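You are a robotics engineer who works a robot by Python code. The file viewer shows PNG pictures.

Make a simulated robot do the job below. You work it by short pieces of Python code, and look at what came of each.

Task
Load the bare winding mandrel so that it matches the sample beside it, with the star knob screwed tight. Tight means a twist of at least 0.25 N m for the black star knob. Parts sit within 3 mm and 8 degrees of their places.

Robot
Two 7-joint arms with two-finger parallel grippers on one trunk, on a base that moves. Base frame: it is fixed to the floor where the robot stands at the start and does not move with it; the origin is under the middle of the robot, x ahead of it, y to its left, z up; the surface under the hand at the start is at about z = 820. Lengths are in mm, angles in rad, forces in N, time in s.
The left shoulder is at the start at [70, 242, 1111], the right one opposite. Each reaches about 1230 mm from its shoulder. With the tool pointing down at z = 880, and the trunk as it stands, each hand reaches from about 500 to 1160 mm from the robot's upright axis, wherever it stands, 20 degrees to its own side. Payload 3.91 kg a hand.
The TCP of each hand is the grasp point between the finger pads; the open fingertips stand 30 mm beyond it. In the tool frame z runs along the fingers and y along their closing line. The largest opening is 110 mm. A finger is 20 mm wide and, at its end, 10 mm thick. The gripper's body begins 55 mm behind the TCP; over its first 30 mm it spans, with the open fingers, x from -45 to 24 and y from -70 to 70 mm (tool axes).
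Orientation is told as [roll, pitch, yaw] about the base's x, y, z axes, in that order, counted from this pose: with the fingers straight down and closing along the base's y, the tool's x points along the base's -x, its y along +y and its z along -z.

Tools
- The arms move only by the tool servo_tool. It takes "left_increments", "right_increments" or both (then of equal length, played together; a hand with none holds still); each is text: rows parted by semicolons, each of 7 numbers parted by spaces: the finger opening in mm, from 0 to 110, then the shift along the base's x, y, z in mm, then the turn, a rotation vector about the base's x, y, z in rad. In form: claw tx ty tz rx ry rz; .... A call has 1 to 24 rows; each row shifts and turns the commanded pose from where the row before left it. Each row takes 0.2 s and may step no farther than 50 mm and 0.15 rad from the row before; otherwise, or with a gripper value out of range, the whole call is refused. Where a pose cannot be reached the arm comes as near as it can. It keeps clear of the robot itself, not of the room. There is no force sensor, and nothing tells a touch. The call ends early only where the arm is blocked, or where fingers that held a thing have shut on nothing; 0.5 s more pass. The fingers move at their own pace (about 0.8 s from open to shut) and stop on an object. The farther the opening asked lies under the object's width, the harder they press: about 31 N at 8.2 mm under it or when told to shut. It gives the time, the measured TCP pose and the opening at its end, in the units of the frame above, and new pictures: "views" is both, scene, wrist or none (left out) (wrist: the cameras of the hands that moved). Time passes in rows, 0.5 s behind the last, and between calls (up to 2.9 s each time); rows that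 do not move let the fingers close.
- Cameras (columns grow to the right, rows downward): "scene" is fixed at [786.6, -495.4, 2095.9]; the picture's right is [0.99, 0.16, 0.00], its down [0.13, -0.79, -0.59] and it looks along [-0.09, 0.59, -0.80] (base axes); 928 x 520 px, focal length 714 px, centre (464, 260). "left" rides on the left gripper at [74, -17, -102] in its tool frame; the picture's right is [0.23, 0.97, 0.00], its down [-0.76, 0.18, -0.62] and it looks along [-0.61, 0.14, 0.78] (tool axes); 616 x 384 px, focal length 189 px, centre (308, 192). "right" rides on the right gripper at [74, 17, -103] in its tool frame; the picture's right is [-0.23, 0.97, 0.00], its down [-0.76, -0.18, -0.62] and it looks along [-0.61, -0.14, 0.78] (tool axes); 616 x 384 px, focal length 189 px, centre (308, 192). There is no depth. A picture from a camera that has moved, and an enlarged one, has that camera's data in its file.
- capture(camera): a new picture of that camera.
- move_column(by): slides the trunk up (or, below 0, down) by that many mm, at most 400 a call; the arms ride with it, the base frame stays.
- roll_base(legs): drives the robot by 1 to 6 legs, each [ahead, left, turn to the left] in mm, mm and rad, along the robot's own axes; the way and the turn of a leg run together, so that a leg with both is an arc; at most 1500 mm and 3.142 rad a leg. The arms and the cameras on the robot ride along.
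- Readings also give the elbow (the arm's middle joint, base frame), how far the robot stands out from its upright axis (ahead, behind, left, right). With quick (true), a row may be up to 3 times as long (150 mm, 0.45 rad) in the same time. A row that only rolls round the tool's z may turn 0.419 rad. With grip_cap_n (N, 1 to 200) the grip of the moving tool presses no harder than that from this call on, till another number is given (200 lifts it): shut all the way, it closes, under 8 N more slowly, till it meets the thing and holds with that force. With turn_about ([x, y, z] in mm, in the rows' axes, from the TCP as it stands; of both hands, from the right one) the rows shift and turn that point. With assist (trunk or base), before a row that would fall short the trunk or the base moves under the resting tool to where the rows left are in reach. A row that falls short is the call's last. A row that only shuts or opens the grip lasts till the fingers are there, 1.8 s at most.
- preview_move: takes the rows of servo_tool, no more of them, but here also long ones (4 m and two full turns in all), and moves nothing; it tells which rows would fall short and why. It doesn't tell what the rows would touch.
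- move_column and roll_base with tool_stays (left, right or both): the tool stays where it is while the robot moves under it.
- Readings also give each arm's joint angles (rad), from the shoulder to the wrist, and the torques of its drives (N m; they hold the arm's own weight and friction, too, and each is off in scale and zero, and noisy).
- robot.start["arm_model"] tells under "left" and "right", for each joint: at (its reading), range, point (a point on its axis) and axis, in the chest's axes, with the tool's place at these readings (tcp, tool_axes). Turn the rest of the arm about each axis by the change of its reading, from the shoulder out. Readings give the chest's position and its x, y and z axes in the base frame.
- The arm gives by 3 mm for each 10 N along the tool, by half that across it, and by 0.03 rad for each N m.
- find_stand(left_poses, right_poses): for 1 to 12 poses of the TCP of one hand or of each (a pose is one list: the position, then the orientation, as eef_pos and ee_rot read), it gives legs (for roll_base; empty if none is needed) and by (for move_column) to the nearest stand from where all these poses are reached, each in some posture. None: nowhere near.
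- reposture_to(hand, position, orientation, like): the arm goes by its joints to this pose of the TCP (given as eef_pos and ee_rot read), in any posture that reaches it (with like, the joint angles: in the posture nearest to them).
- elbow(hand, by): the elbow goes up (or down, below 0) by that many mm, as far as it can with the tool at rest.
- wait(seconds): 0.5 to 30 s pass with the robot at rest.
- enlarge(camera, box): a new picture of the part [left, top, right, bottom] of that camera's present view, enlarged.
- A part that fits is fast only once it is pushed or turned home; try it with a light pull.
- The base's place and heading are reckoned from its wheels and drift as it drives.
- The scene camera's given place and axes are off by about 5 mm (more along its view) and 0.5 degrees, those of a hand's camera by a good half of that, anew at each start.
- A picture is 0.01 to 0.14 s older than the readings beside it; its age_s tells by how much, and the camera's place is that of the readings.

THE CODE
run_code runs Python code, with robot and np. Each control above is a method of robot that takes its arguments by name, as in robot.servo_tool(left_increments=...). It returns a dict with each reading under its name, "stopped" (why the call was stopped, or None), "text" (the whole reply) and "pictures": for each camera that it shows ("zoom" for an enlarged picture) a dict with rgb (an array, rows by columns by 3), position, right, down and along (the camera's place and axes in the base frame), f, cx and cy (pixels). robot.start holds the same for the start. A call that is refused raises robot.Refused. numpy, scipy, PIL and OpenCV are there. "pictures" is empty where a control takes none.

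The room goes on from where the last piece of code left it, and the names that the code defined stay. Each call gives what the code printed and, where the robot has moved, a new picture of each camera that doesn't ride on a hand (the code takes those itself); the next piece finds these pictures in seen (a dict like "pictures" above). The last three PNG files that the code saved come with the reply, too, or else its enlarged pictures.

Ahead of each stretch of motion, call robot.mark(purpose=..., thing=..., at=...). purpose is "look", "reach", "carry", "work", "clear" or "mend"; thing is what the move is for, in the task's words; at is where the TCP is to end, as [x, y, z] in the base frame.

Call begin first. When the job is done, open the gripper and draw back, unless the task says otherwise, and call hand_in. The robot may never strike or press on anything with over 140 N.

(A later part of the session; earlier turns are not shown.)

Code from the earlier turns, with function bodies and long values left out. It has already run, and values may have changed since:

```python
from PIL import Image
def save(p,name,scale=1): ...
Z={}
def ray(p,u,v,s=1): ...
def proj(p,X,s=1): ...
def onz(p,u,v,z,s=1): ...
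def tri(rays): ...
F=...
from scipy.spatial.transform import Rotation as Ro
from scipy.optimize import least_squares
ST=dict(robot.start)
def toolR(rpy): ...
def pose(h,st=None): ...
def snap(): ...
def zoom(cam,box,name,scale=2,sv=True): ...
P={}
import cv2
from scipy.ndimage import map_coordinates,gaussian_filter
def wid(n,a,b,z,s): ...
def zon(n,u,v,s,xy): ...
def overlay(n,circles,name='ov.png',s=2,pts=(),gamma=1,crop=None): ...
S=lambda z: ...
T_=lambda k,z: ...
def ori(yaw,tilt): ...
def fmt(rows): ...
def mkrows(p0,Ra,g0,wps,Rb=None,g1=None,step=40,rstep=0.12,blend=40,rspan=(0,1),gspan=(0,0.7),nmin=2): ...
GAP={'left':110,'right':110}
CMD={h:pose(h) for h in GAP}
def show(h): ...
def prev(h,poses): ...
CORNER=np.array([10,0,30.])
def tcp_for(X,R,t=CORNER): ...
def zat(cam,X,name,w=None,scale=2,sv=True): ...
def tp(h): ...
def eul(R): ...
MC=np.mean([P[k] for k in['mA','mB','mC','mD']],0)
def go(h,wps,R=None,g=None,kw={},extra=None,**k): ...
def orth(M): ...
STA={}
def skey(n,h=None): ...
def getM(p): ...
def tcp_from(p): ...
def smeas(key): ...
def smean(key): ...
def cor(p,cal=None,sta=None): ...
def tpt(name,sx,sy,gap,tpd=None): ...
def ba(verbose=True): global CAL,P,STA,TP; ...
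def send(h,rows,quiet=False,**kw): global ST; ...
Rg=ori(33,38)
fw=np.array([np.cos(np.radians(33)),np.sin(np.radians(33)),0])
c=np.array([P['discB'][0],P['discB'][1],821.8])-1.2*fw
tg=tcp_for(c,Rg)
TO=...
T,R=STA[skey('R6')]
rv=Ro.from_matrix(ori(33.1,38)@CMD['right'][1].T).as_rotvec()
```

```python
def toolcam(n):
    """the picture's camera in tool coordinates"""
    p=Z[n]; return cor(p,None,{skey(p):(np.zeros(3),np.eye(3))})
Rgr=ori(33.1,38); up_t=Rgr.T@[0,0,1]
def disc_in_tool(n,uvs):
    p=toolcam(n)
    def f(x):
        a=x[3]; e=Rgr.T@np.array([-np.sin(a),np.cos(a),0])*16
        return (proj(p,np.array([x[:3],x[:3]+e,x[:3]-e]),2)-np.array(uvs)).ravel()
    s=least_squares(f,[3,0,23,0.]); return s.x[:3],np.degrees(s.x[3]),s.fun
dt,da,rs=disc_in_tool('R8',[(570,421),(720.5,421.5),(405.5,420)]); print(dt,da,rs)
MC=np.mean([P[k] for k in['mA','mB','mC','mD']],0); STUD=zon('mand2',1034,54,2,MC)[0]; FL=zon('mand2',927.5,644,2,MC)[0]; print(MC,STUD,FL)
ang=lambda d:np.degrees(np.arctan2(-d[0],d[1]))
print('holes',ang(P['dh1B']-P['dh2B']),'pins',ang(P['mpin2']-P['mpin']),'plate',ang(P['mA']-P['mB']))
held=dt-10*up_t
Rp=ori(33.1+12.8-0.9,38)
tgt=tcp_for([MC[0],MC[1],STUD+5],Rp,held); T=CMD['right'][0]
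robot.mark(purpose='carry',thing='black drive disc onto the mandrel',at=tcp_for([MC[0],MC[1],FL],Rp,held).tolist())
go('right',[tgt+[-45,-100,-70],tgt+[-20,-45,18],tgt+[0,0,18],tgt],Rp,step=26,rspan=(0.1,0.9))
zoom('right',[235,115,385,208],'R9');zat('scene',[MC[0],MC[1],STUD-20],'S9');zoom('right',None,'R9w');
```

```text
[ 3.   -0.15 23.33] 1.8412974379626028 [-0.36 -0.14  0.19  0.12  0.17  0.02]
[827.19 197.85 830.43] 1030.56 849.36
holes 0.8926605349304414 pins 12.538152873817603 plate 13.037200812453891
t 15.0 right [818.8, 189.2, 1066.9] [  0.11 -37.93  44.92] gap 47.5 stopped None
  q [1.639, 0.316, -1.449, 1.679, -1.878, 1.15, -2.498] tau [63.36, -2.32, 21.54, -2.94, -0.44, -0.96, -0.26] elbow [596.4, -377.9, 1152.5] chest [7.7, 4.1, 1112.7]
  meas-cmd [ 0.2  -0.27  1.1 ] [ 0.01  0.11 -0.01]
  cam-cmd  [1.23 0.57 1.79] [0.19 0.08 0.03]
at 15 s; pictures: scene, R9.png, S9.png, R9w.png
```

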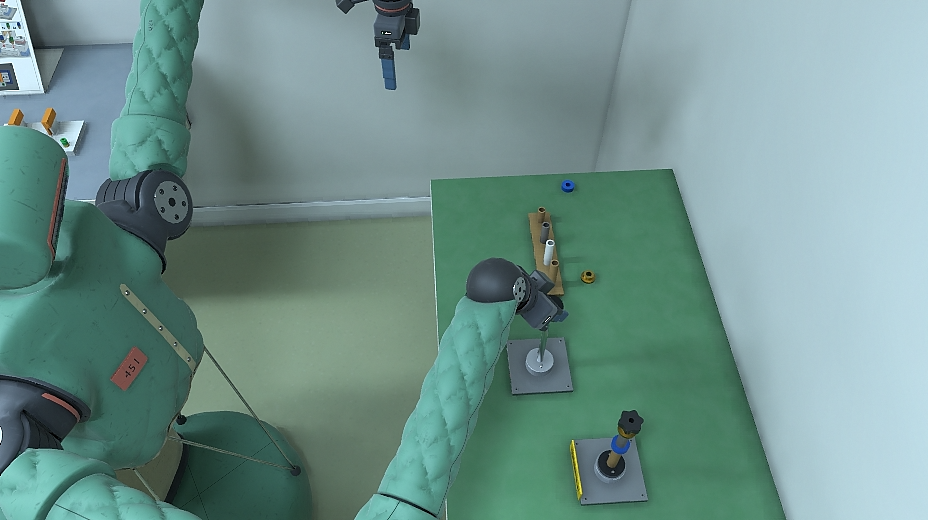

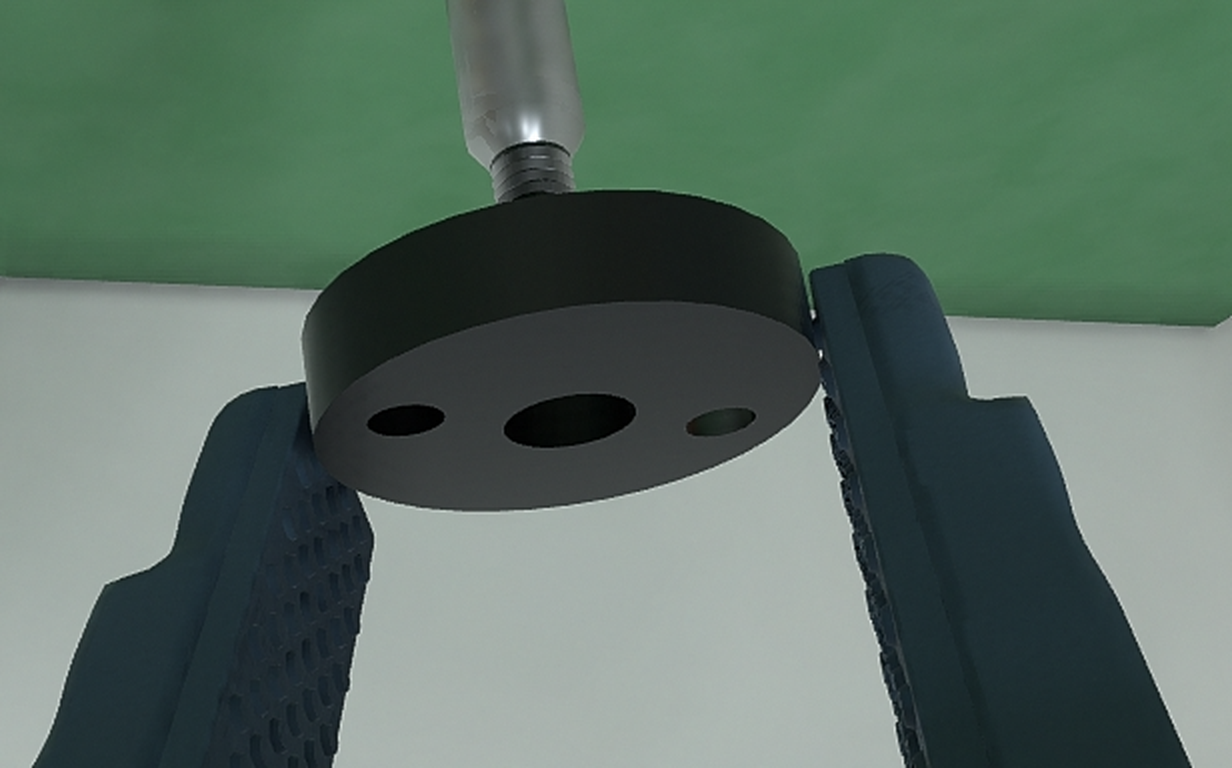

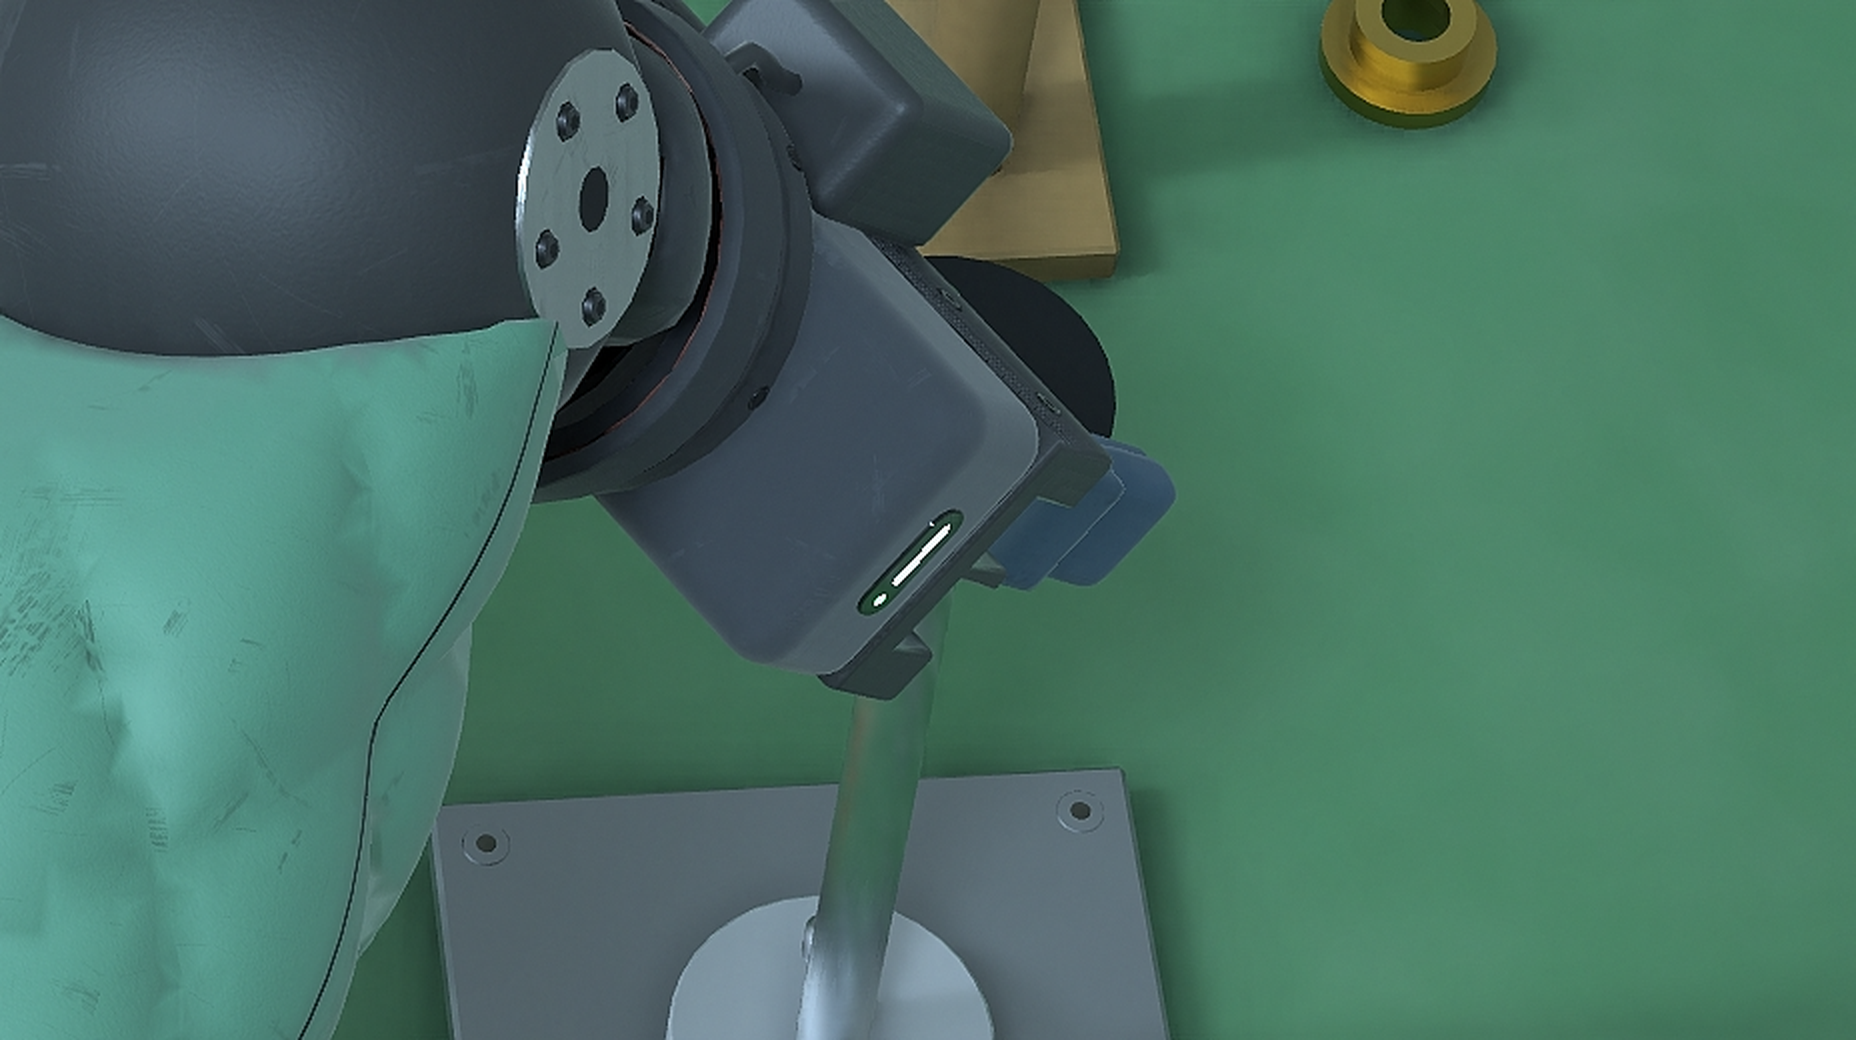

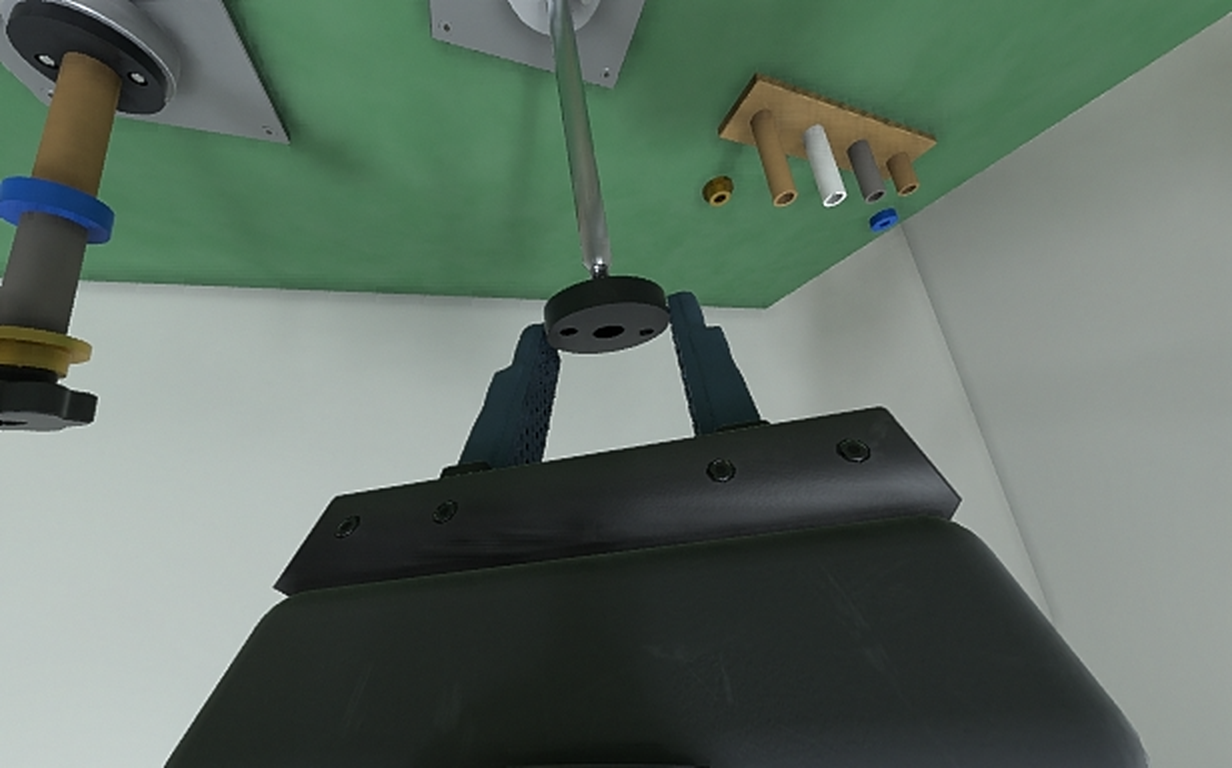

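```python
from scipy.optimize import minimize
RAD={'mA':1.65,'mB':1.65,'mC':1.65,'mD':1.65,'shole':1.65,'shole2':1.65,'shole3':1.65,'brown':6.3,'white':6.3,'grey':6.3,'short':6.3,'blue':6.3,'brass':6.3,'red':6.3,'knob':4.25,'sknob':4.25}
def circ(n,X,r,search=3.,B=None,p=None,arc=(0,360),absval=False):
    p=p or cor(n); g=np.asarray(p['rgb'],float); g=np.sqrt(g.mean(2)) if not absval else np.sqrt(g)
    B=np.eye(3) if B is None else B
    t=np.radians(np.linspace(*arc,72,endpoint=False)); C=lambda t:proj(p,np.array(X)+r*(np.outer(np.cos(t),B[:,0])+np.outer(np.sin(t),B[:,1])))
    uv=C(t); c0=proj(p,X); tg=C(t+1e-3)-uv; nr=np.c_[tg[:,1],-tg[:,0]]; nr/=np.linalg.norm(nr,axis=1)[:,None]; nr*=np.sign(((uv-c0)*nr).sum(1))[:,None]
    gs=[gaussian_filter(g,0.8)] if not absval else [gaussian_filter(g[...,i],0.8) for i in range(3)]
    def sc(S):
        S=np.atleast_2d(S); a=uv[None]+S[:,None]-0.5
        f=lambda im,q:map_coordinates(im,[q[...,1],q[...,0]],order=1,mode='nearest')
        d=[f(im,a+nr)-f(im,a-nr) for im in gs]; d=d[0] if not absval else np.sqrt(sum(x*x for x in d)/3)
        return np.arcsinh(d*3).mean(1)
    m=search*p['f']/((np.array(X)-p['position'])@p['along']); k=np.arange(-m,m+.1,1.); G=np.stack(np.meshgrid(k,k),-1).reshape(-1,2)
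    s0=G[np.argmax(sc(G))]; o=minimize(lambda s:-sc(s)[0],s0,method='Nelder-Mead',options=dict(initial_simplex=[s0,s0+[.5,0],s0+[0,.5]],xatol=.01))
    return c0+o.x,-o.fun,uv+o.x
def marks(h,names,tag,search=3.5):
    out={}; th=[]; w=cor(zoom(h,None,'_w',sv=False)); H,W=w['rgb'].shape[:2]
    for k in names:
        u,v=proj(w,P[k])
        if (P[k]-w['position'])@w['along']<10 or not(3<u<W-3 and 3<v<H-3): continue
        n=tag+'_'+k; zat(h,P[k],n,sv=False); c,s,uv=circ(n,P[k],RAD[k],search); out[k]=(n,c[0],c[1],1,s)
        hw=max(12,np.abs(uv-c).max()*1.6); z=80/hw; M=np.array([[z,0,80-z*(c[0]-.5)],[0,z,80-z*(c[1]-.5)]]); im=cv2.warpAffine(np.asarray(Z[n]['rgb']).astype(np.uint8),M,(160,160),flags=cv2.INTER_CUBIC)
        for q in uv[::4]: cv2.circle(im,tuple(np.round(80+z*(q-c)).astype(int).tolist()),1,(255,0,0),-1)
        cv2.putText(im,f'{k} {s:.2f}',(2,12),0,0.45,(255,255,0),1); th.append(im)
    while len(th)%7: th.append(np.zeros((160,160,3),np.uint8))
    Image.fromarray(np.vstack([np.hstack(th[i:i+7]) for i in range(0,len(th),7)])).save('marks.png')
    return out
def locate(h,obs,smin=1.2):
    obs={k:o for k,o in obs.items() if o[4]>smin}; key=(h,ST['clock']); T0,Rb=smean(key); ms=smeas(key)
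    def un(x): return (T0+x[:3],Ro.from_rotvec(x[3:]).as_matrix()@Rb)
    def f(x):
        S=un(x); r=[]
        for k,(n,a,b,s,_) in obs.items():
            o,d=ray(cor(n,None,{key:S}),a,b,s); v=P[k]-o; r.append((v-d*(v@d))/0.15)
        for T,R in ms: r+=[(S[0]-T)/0.9,Ro.from_matrix(S[1]@R.T).as_rotvec()/0.002]
        return np.concatenate(r)
    s=least_squares(f,np.zeros(6),x_scale='jac',loss='soft_l1',f_scale=2); STA[key]=un(s.x)
    print({k:round(float(np.linalg.norm(s.fun[3*i:3*i+3])*.15),2) for i,k in enumerate(obs)})
    print('located',STA[key][0],eul(STA[key][1]),'minus cmd',STA[key][0]-CMD[h][0],np.degrees(Ro.from_matrix(STA[key][1]@CMD[h][1].T).as_rotvec()))
    return STA[key]
ob9=marks('right',list(RAD),'R9')
T,R=locate('right',ob9); print('disc bottom',T+R@held,MC)
A=lambda z:[MC[0],MC[1],z]
overlay('R9',[(A(1000),6),(A(1015),6),(A(1020),4),(T+R@dt,24,R@Rgr.T)],crop=(200,0,1000,560))
overlay('S9',[(T+R@dt,24,R@Rgr.T)],'ov2.png',s=4,crop=(1500,350,2500,1200))
```

```text
{'mC': 0.1, 'mD': 0.04, 'shole2': 0.1, 'shole3': 0.12, 'brown': 0.04, 'white': 0.12, 'grey': 0.2, 'short': 0.08, 'blue': 0.04, 'brass': 0.04, 'sknob': 0.1}
located [ 819.35  189.62 1066.83] [  0.18 -38.06  44.93] minus cmd [0.75 0.15 1.04] [0.14 0.06 0.04]
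disc bottom [ 827.9   198.08 1036.61] [827.19 197.85 830.43]
at 15 s; pictures: marks.png, ov.png, ov2.png
```

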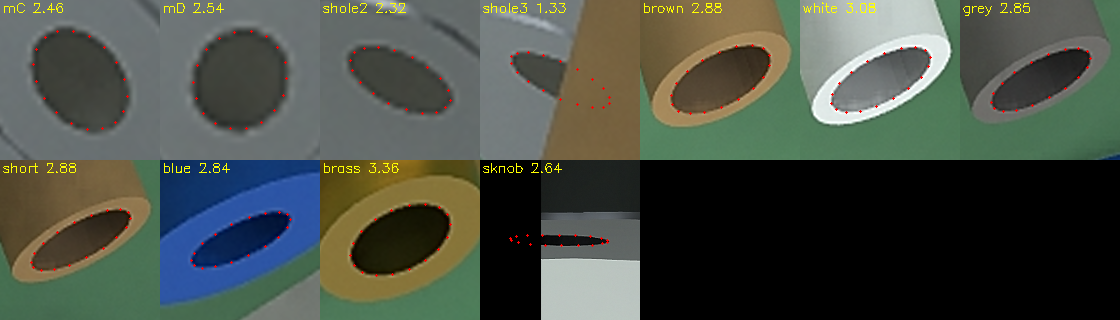

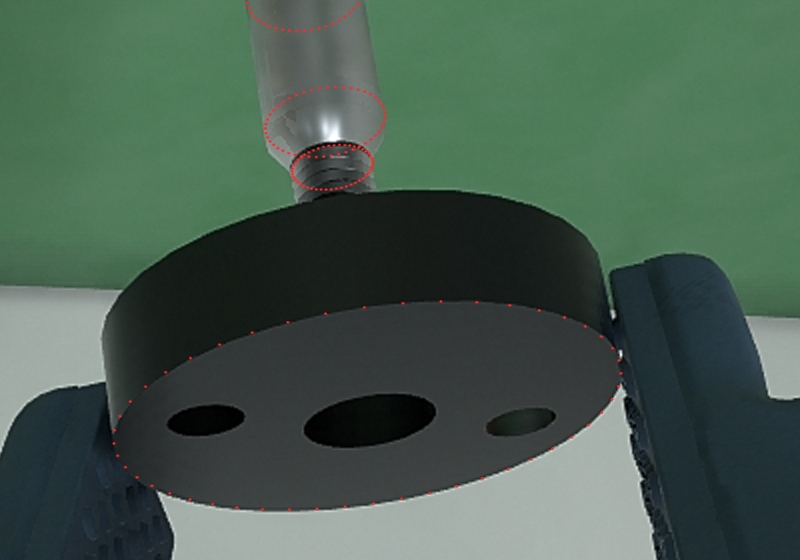

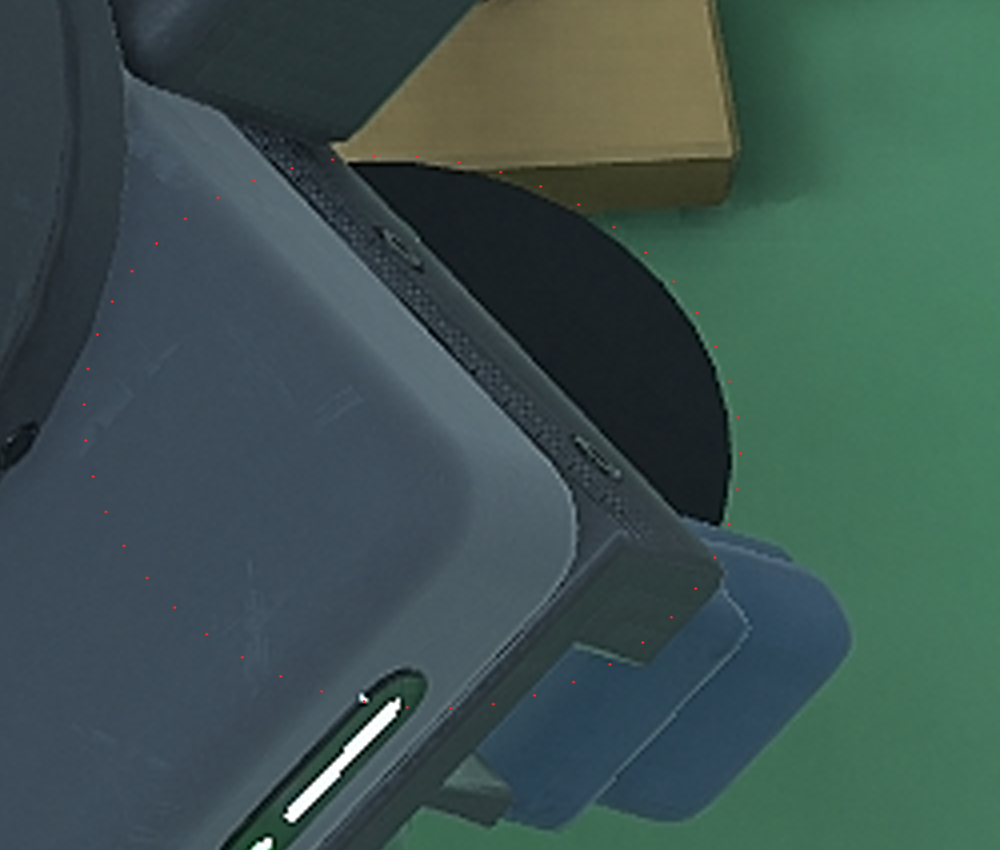

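```python
T,R=STA[skey('R9')]; CMD['right']=(T,R)
dt=dt+R.T@np.array([-0.45,-0.3,0.15]); held=dt-10*up_t
Rp=ori(44.8,38); rv=Ro.from_matrix(Rp@R.T).as_rotvec()
d=tcp_for([MC[0],MC[1],1036.6],Rp,held)-T; print(d)
send('right',[[0,d[0],d[1],-4,*rv]]+[[0,0,0,-z,0,0,0] for z in(6,5,4,4,4,6,10,14,14,8,3)])
zoom('right',[235,115,385,208],'R10')
ob=marks('right',list(RAD),'R10'); T,R=locate('right',ob); print('disc bottom',T+R@held,MC)
```

```text
[-0.33  0.18 -0.15]
t 17.7 right [819.0, 187.4, 983.3] [  0.11 -38.1   44.46] gap 47.5 stopped None
  q [1.559, 0.326, -1.506, 1.703, -1.983, 1.086, -2.452] tau [63.73, 0.88, 21.09, -2.14, -0.13, 0.28, -0.32] elbow [592.7, -381.1, 1106.9] chest [9.2, 4.3, 1111.8]
  meas-cmd [-0.02 -2.4  -1.53] [ 0.14 -0.01 -0.27]
{'mC': 0.13, 'mD': 0.05, 'shole': 0.12, 'shole2': 0.32, 'shole3': 2.45, 'brown': 0.11, 'white': 0.21, 'grey': 0.3, 'short': 0.1, 'blue': 0.3, 'brass': 0.22, 'knob': 0.05}
located [819.11 189.4  983.69] [  0.3  -38.12  44.42] minus cmd [ 0.09 -0.41 -1.15] [ 0.25  0.08 -0.2 ]
disc bottom [827.27 197.55 953.63] [827.19 197.85 830.43]
at 18 s; pictures: scene, R10.png, marks.png
```

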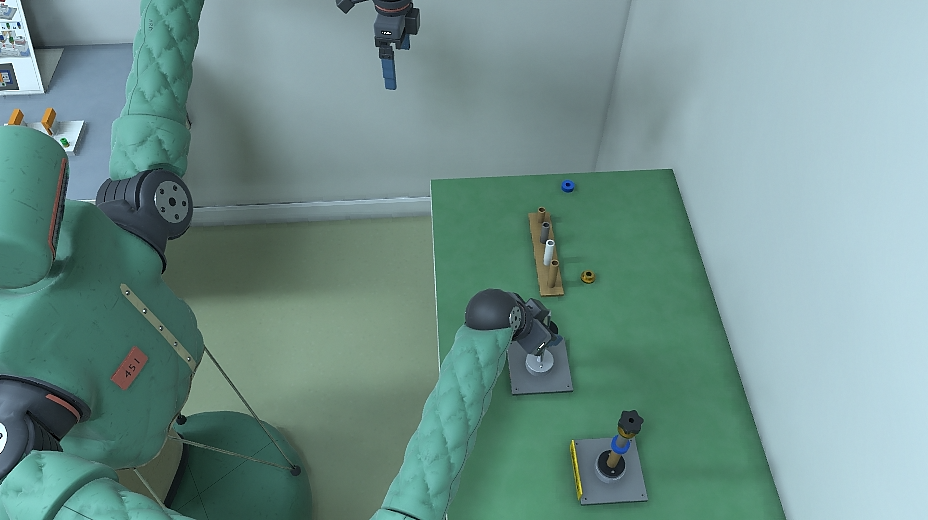

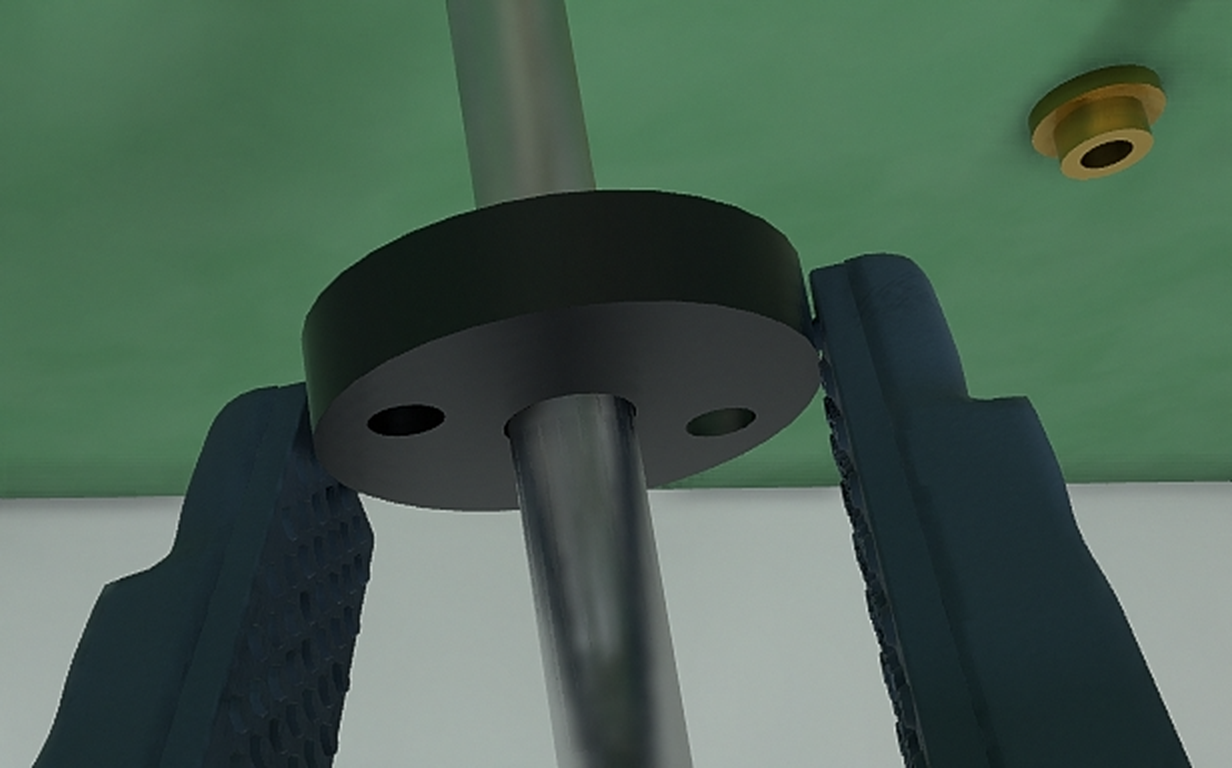

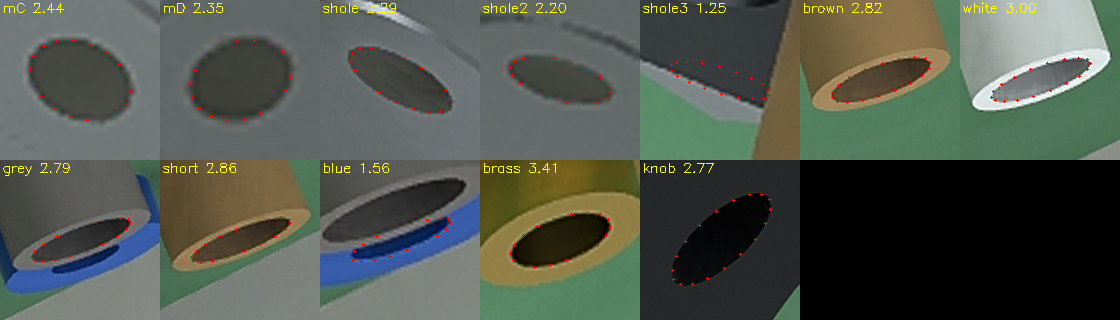

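```python
ob10=ob
def addobs(ob,smin=2.0):
    for k,o in ob.items():
        if o[4]>smin: F[k].append(o[:4])
addobs({k:v for k,v in ob9.items() if k!='sknob'}); addobs(ob10)
CMD['right']=(T,R); Rp=ori(44.9,38)
go('right',[tcp_for([MC[0],MC[1],863],Rp,held)],Rp,step=16)
zoom('right',[235,105,385,198],'R11',sv=False)
ob=marks('right',list(RAD),'R11'); T,R=locate('right',ob,1.8); print('disc bottom',T+R@held,MC)
Rd=R@Rgr.T; e=Rd@np.array([-np.sin(np.radians(1.2)),np.cos(np.radians(1.2)),0])*16; print('hole angle',ang(e)); c0=T+R@held
overlay('R11',[([*(c0+s*e)[:2],z],3.25) for s in(1,-1) for z in(FL,)]+[(T+R@dt+s*e,3.5,Rd) for s in(1,-1)]+[(A(FL),6)],s=3,crop=(350,0,1350,950),gamma=0.7)
```

```text
t 19.5 right [818.7, 189.5, 892.7] [ -0.29 -37.7   45.03] gap 47.5 stopped None
  q [1.473, 0.323, -1.567, 1.689, -2.082, 1.018, -2.438] tau [64.62, -1.86, 22.05, -1.31, -0.3, -0.49, -0.27] elbow [593.8, -379.5, 1063.0] chest [9.3, 4.0, 1111.7]
  meas-cmd [-0.34 -0.29 -0.39] [-0.37  0.05 -0.04]
  cam-cmd  [-0.62  1.56 -0.86] [-0.33  0.01  0.09]
{'mA': 0.1, 'mB': 0.08, 'mC': 0.01, 'shole': 0.04, 'shole2': 0.13, 'white': 0.22, 'grey': 0.43, 'short': 0.03, 'brass': 0.07, 'knob': 0.1}
located [819.   189.64 893.13] [ -0.24 -37.71  45.2 ] minus cmd [-0.04 -0.15  0.05] [-0.34  0.07  0.15]
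disc bottom [827.09 197.55 862.99] [827.19 197.85 830.43]
hole angle 13.14940506689623
at 19 s; pictures: scene, marks.png, ov.png
```

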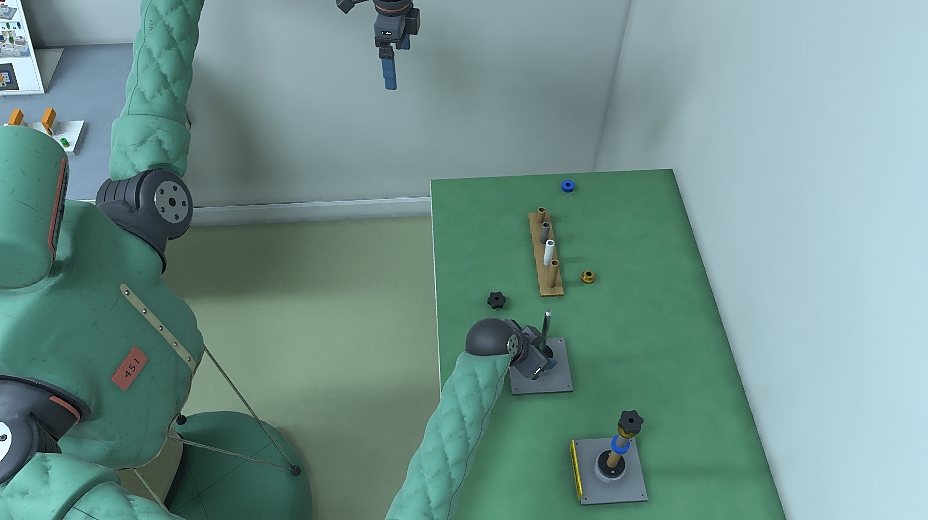

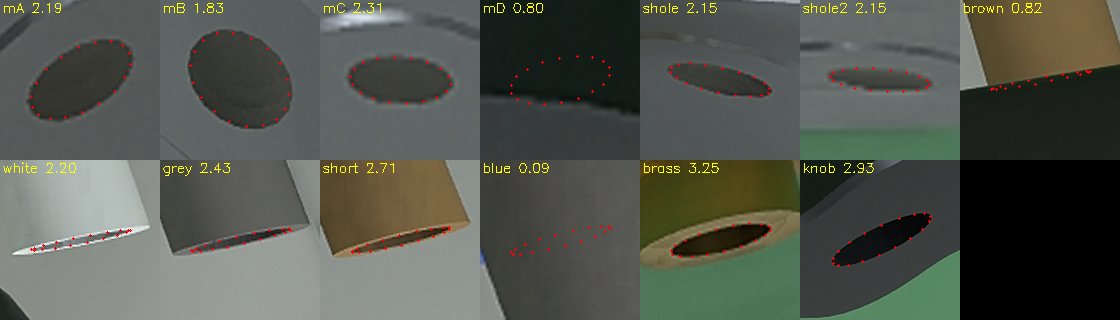

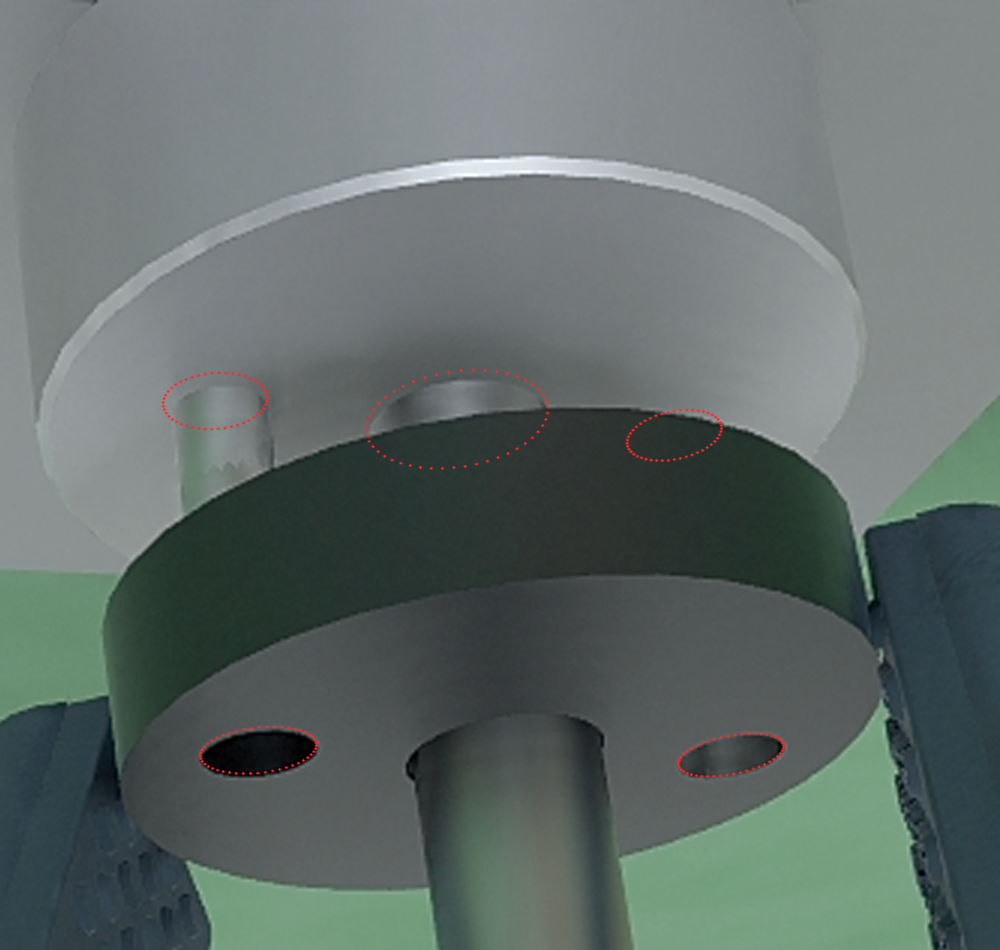

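```python
addobs({k:v for k,v in ob.items() if k not in('white','grey')},1.8)
FL=850.0; CMD['right']=(T,R)
send('right',[[0,0,0.1,-3,0,0,-0.002]]+[[0,0,0,-z,0,0,0] for z in(3,3,2.5,1.3)])
zoom('right',[235,105,385,198],'R12');
```

```text
t 20.7 right [819.6, 189.5, 880.2] [ -0.29 -37.36  45.15] gap 47.5 stopped None
  q [1.461, 0.319, -1.576, 1.684, -2.094, 1.007, -2.436] tau [62.45, -2.25, 21.94, -1.08, -0.46, -0.91, -0.14] elbow [592.6, -376.1, 1055.0] chest [9.0, 3.9, 1111.8]
  meas-cmd [ 0.6  -0.24 -0.13] [-0.27  0.22  0.04]
at 21 s; pictures: scene, R12.png
```

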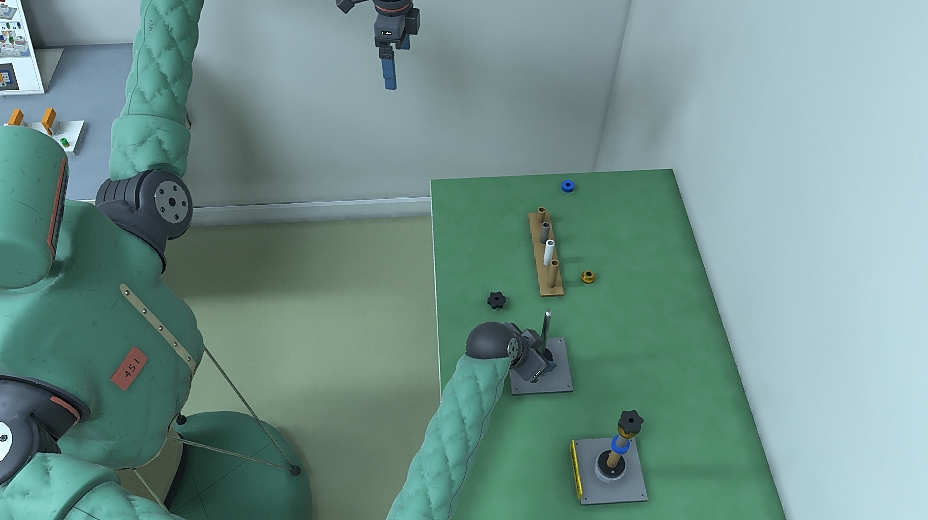

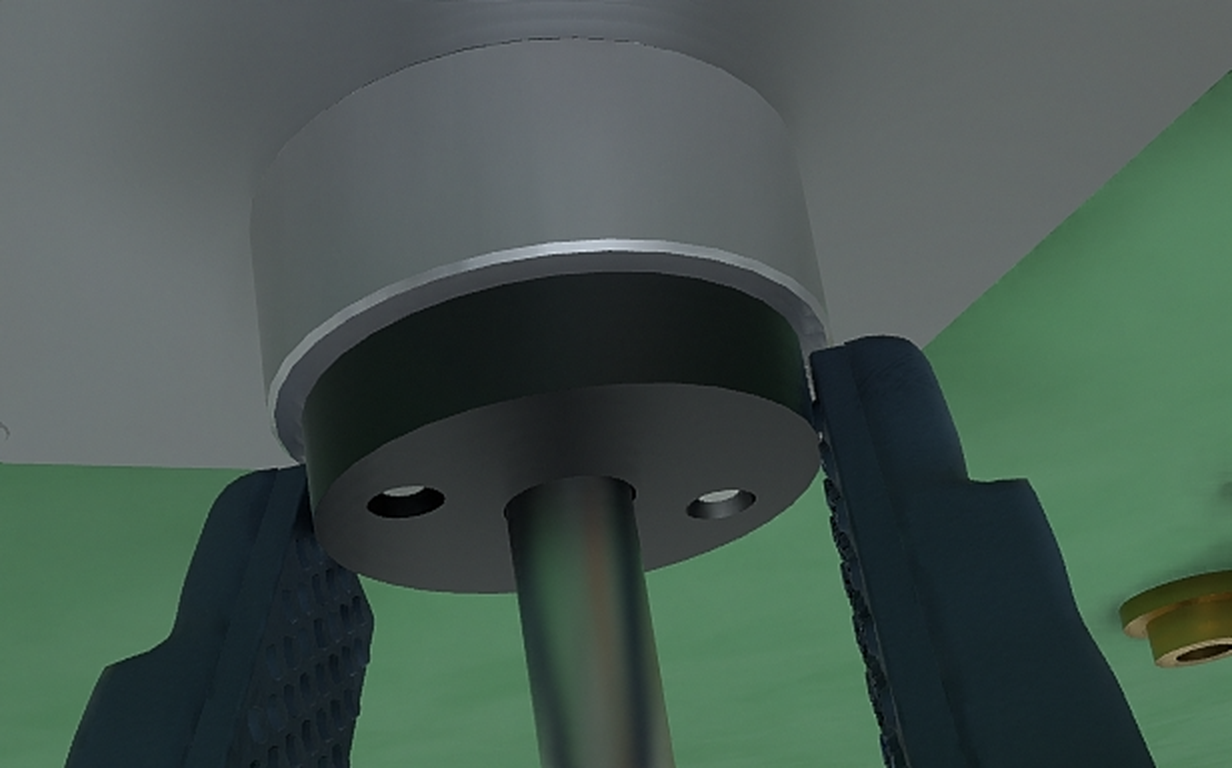

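```python
T,R=CMD['right']; park=np.array([640,-5,1040.])
robot.mark(purpose='clear',thing='black drive disc',at=park.tolist())
rows=np.r_[[[70,0,0,0,0,0,0]],mkrows(T,R,70,[T-60*R[:,2],park],ori(50,42),70,step=40)]
send('right',rows)
GT=np.array([0,0,15.]); Rl=ori(-5,45)
tg=tcp_for([P['brown'][0],P['brown'][1],885],Rl,GT)
CMD['left']=STA[('left',0.0)]
robot.mark(purpose='reach',thing='long brown tube',at=tg.tolist())
go('left',[tg-80*Rl[:,2],tg],Rl,40,step=42,gspan=(0.2,0),rspan=(0,0.8))
zoom('left',None,'L1w'); zat('scene',tg+[-20,0,10],'S13'); obL1=marks('left',list(RAD),'L1',search=5); T,R=locate('left',obL1,1.8)
```

```text
t 23.6 right [640.4, -5.2, 1040.2] [ -0.34 -41.71  49.85] gap 70.4 stopped None
  q [1.6, 0.778, -1.44, 2.274, -1.927, 1.094, -2.416] tau [47.36, -2.72, 18.08, -3.97, -0.37, -0.88, -0.32] elbow [483.7, -596.5, 1127.4] chest [6.8, 1.8, 1112.8]
  meas-cmd [ 0.4 -0.2  0.2] [-0.39 -0.01 -0.38]
t 27.8 left [819.1, 394.3, 895.6] [ -0.23 -44.86  -4.93] gap 39.9 stopped None
  q [-0.897, 2.173, 0.534, 1.983, 0.798, -0.578, 1.391] tau [36.67, 20.34, 15.34, -4.59, -0.46, -0.09, 0.16] elbow [341.8, 677.3, 1288.7] chest [10.4, 1.8, 1113.1]
  meas-cmd [-3.28 -0.75 -0.01] [-0.15  0.15 -0.09]
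  cam-cmd  [-1.77 -1.65  0.77] [-0.22 -0.04 -0.09]
{'mD': 0.17, 'shole': 0.06, 'brown': 0.11, 'white': 0.27, 'grey': 0.33, 'short': 0.11, 'brass': 0.08}
located [820.71 395.31 895.84] [ -0.2  -44.99  -4.99] minus cmd [-1.68  0.26  0.23] [-0.14  0.02 -0.14]
at 28 s; pictures: scene, L1w.png, S13.png, marks.png
```

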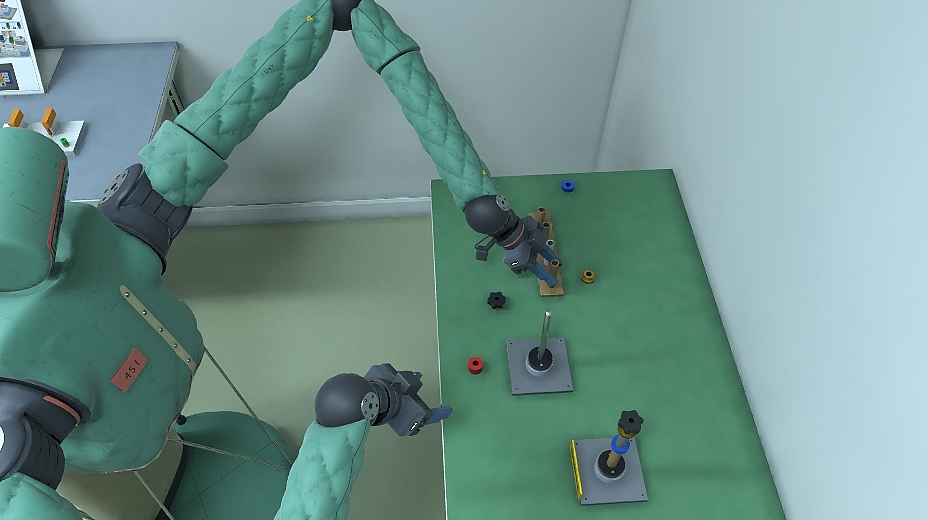

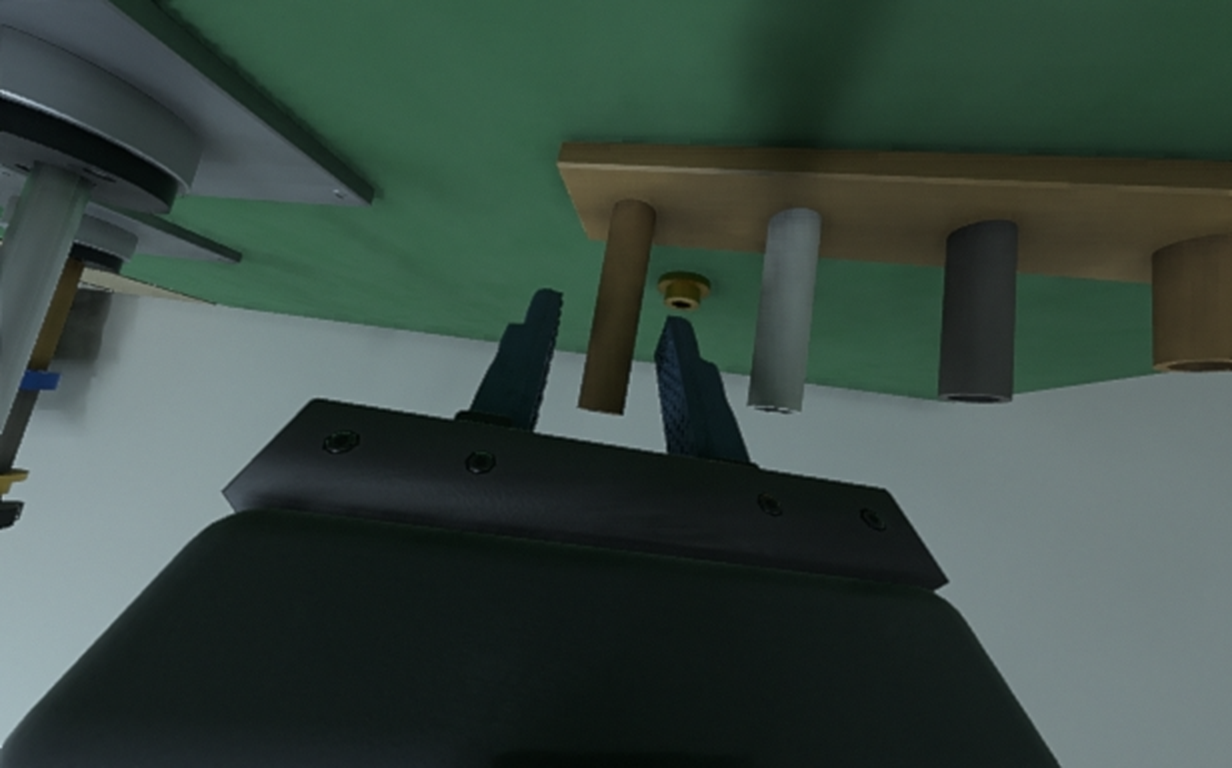

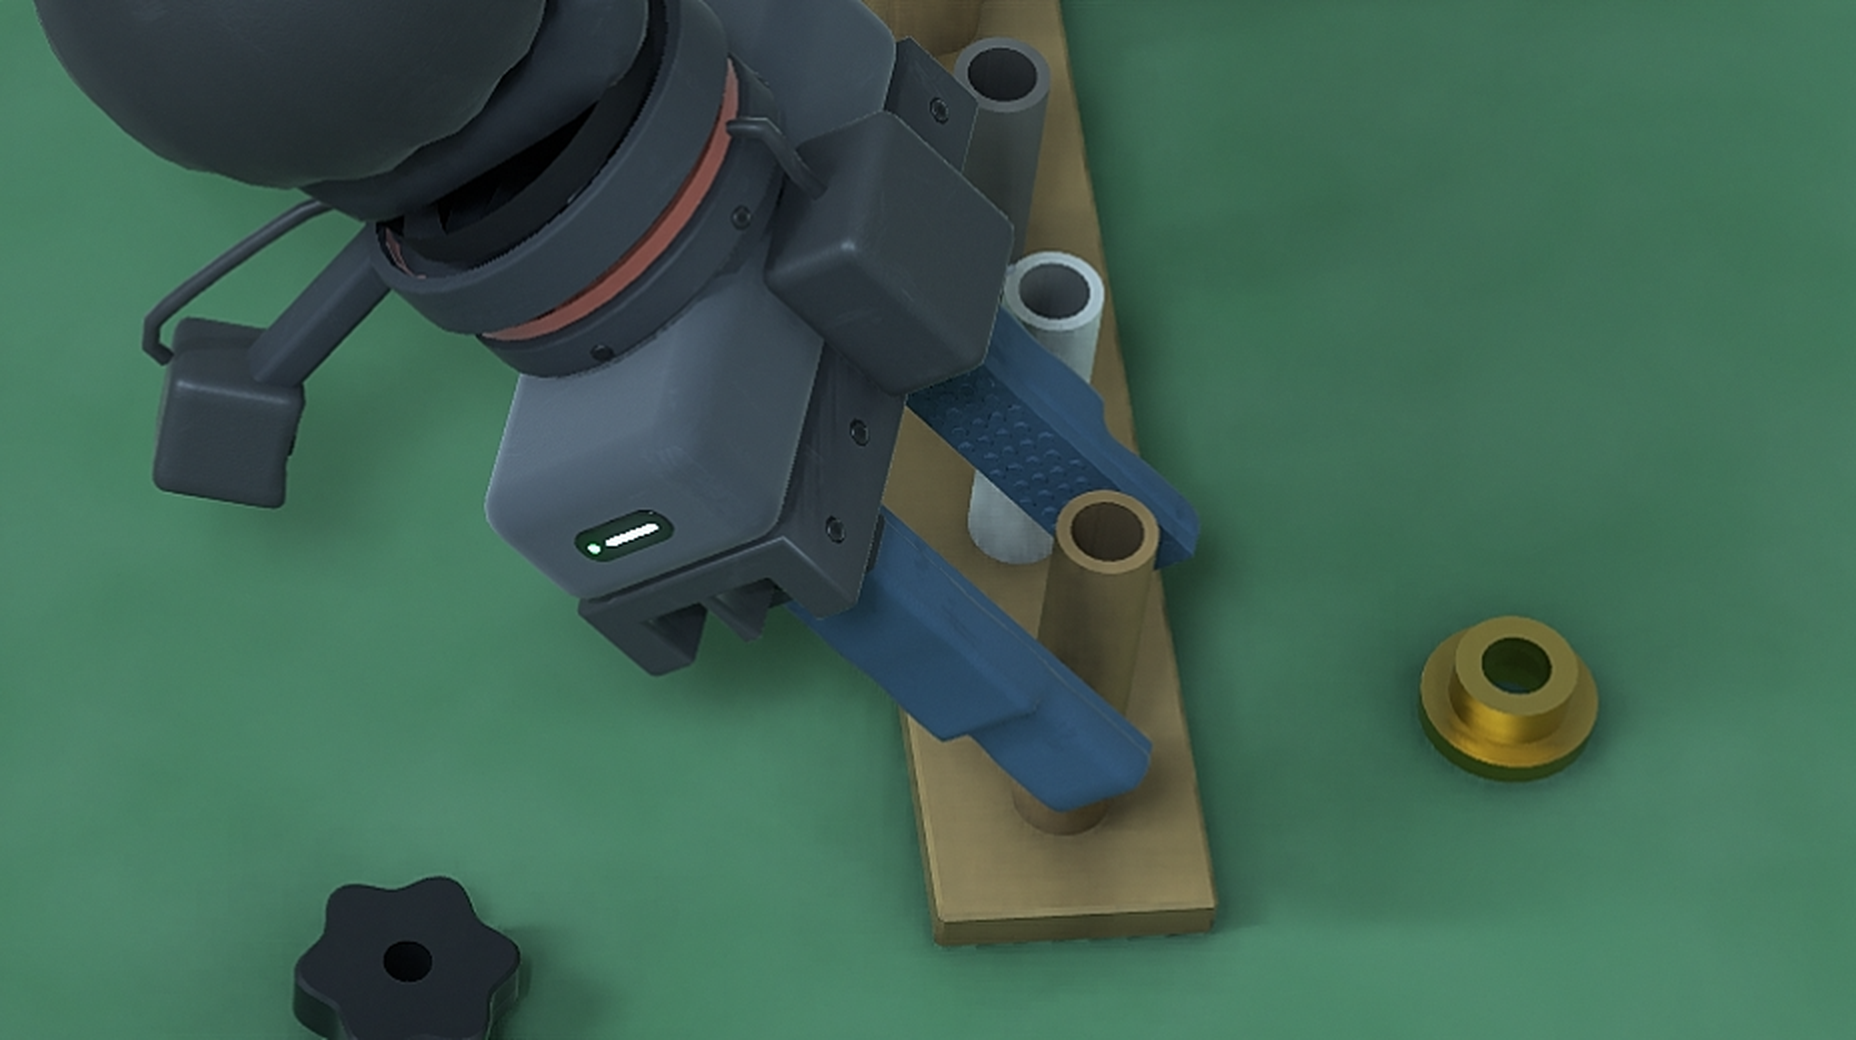

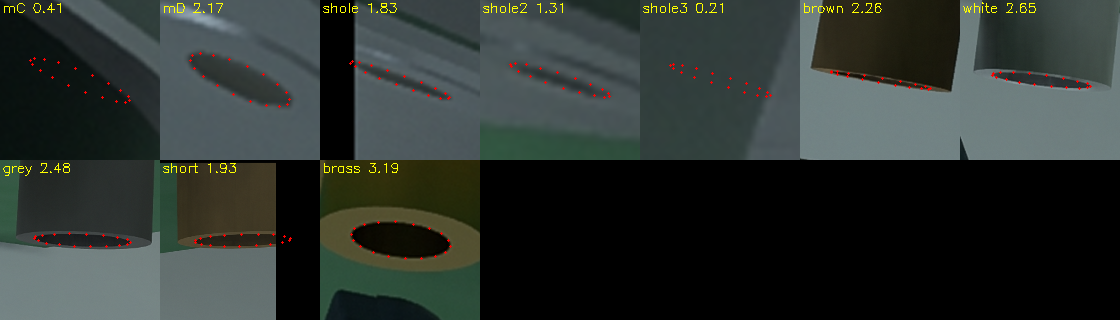

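```python
zoom('left',[235,125,385,218],'L1_fing',sv=False); overlay('L1_fing',[],'a.png',gamma=0.6)
zoom('left',[150,150,460,343],'L1_scr',sv=False); overlay('L1_scr',[],'b.png',gamma=0.6,crop=(0,0,1232,520))
```

```text
at 28 s; pictures: a.png, b.png
```

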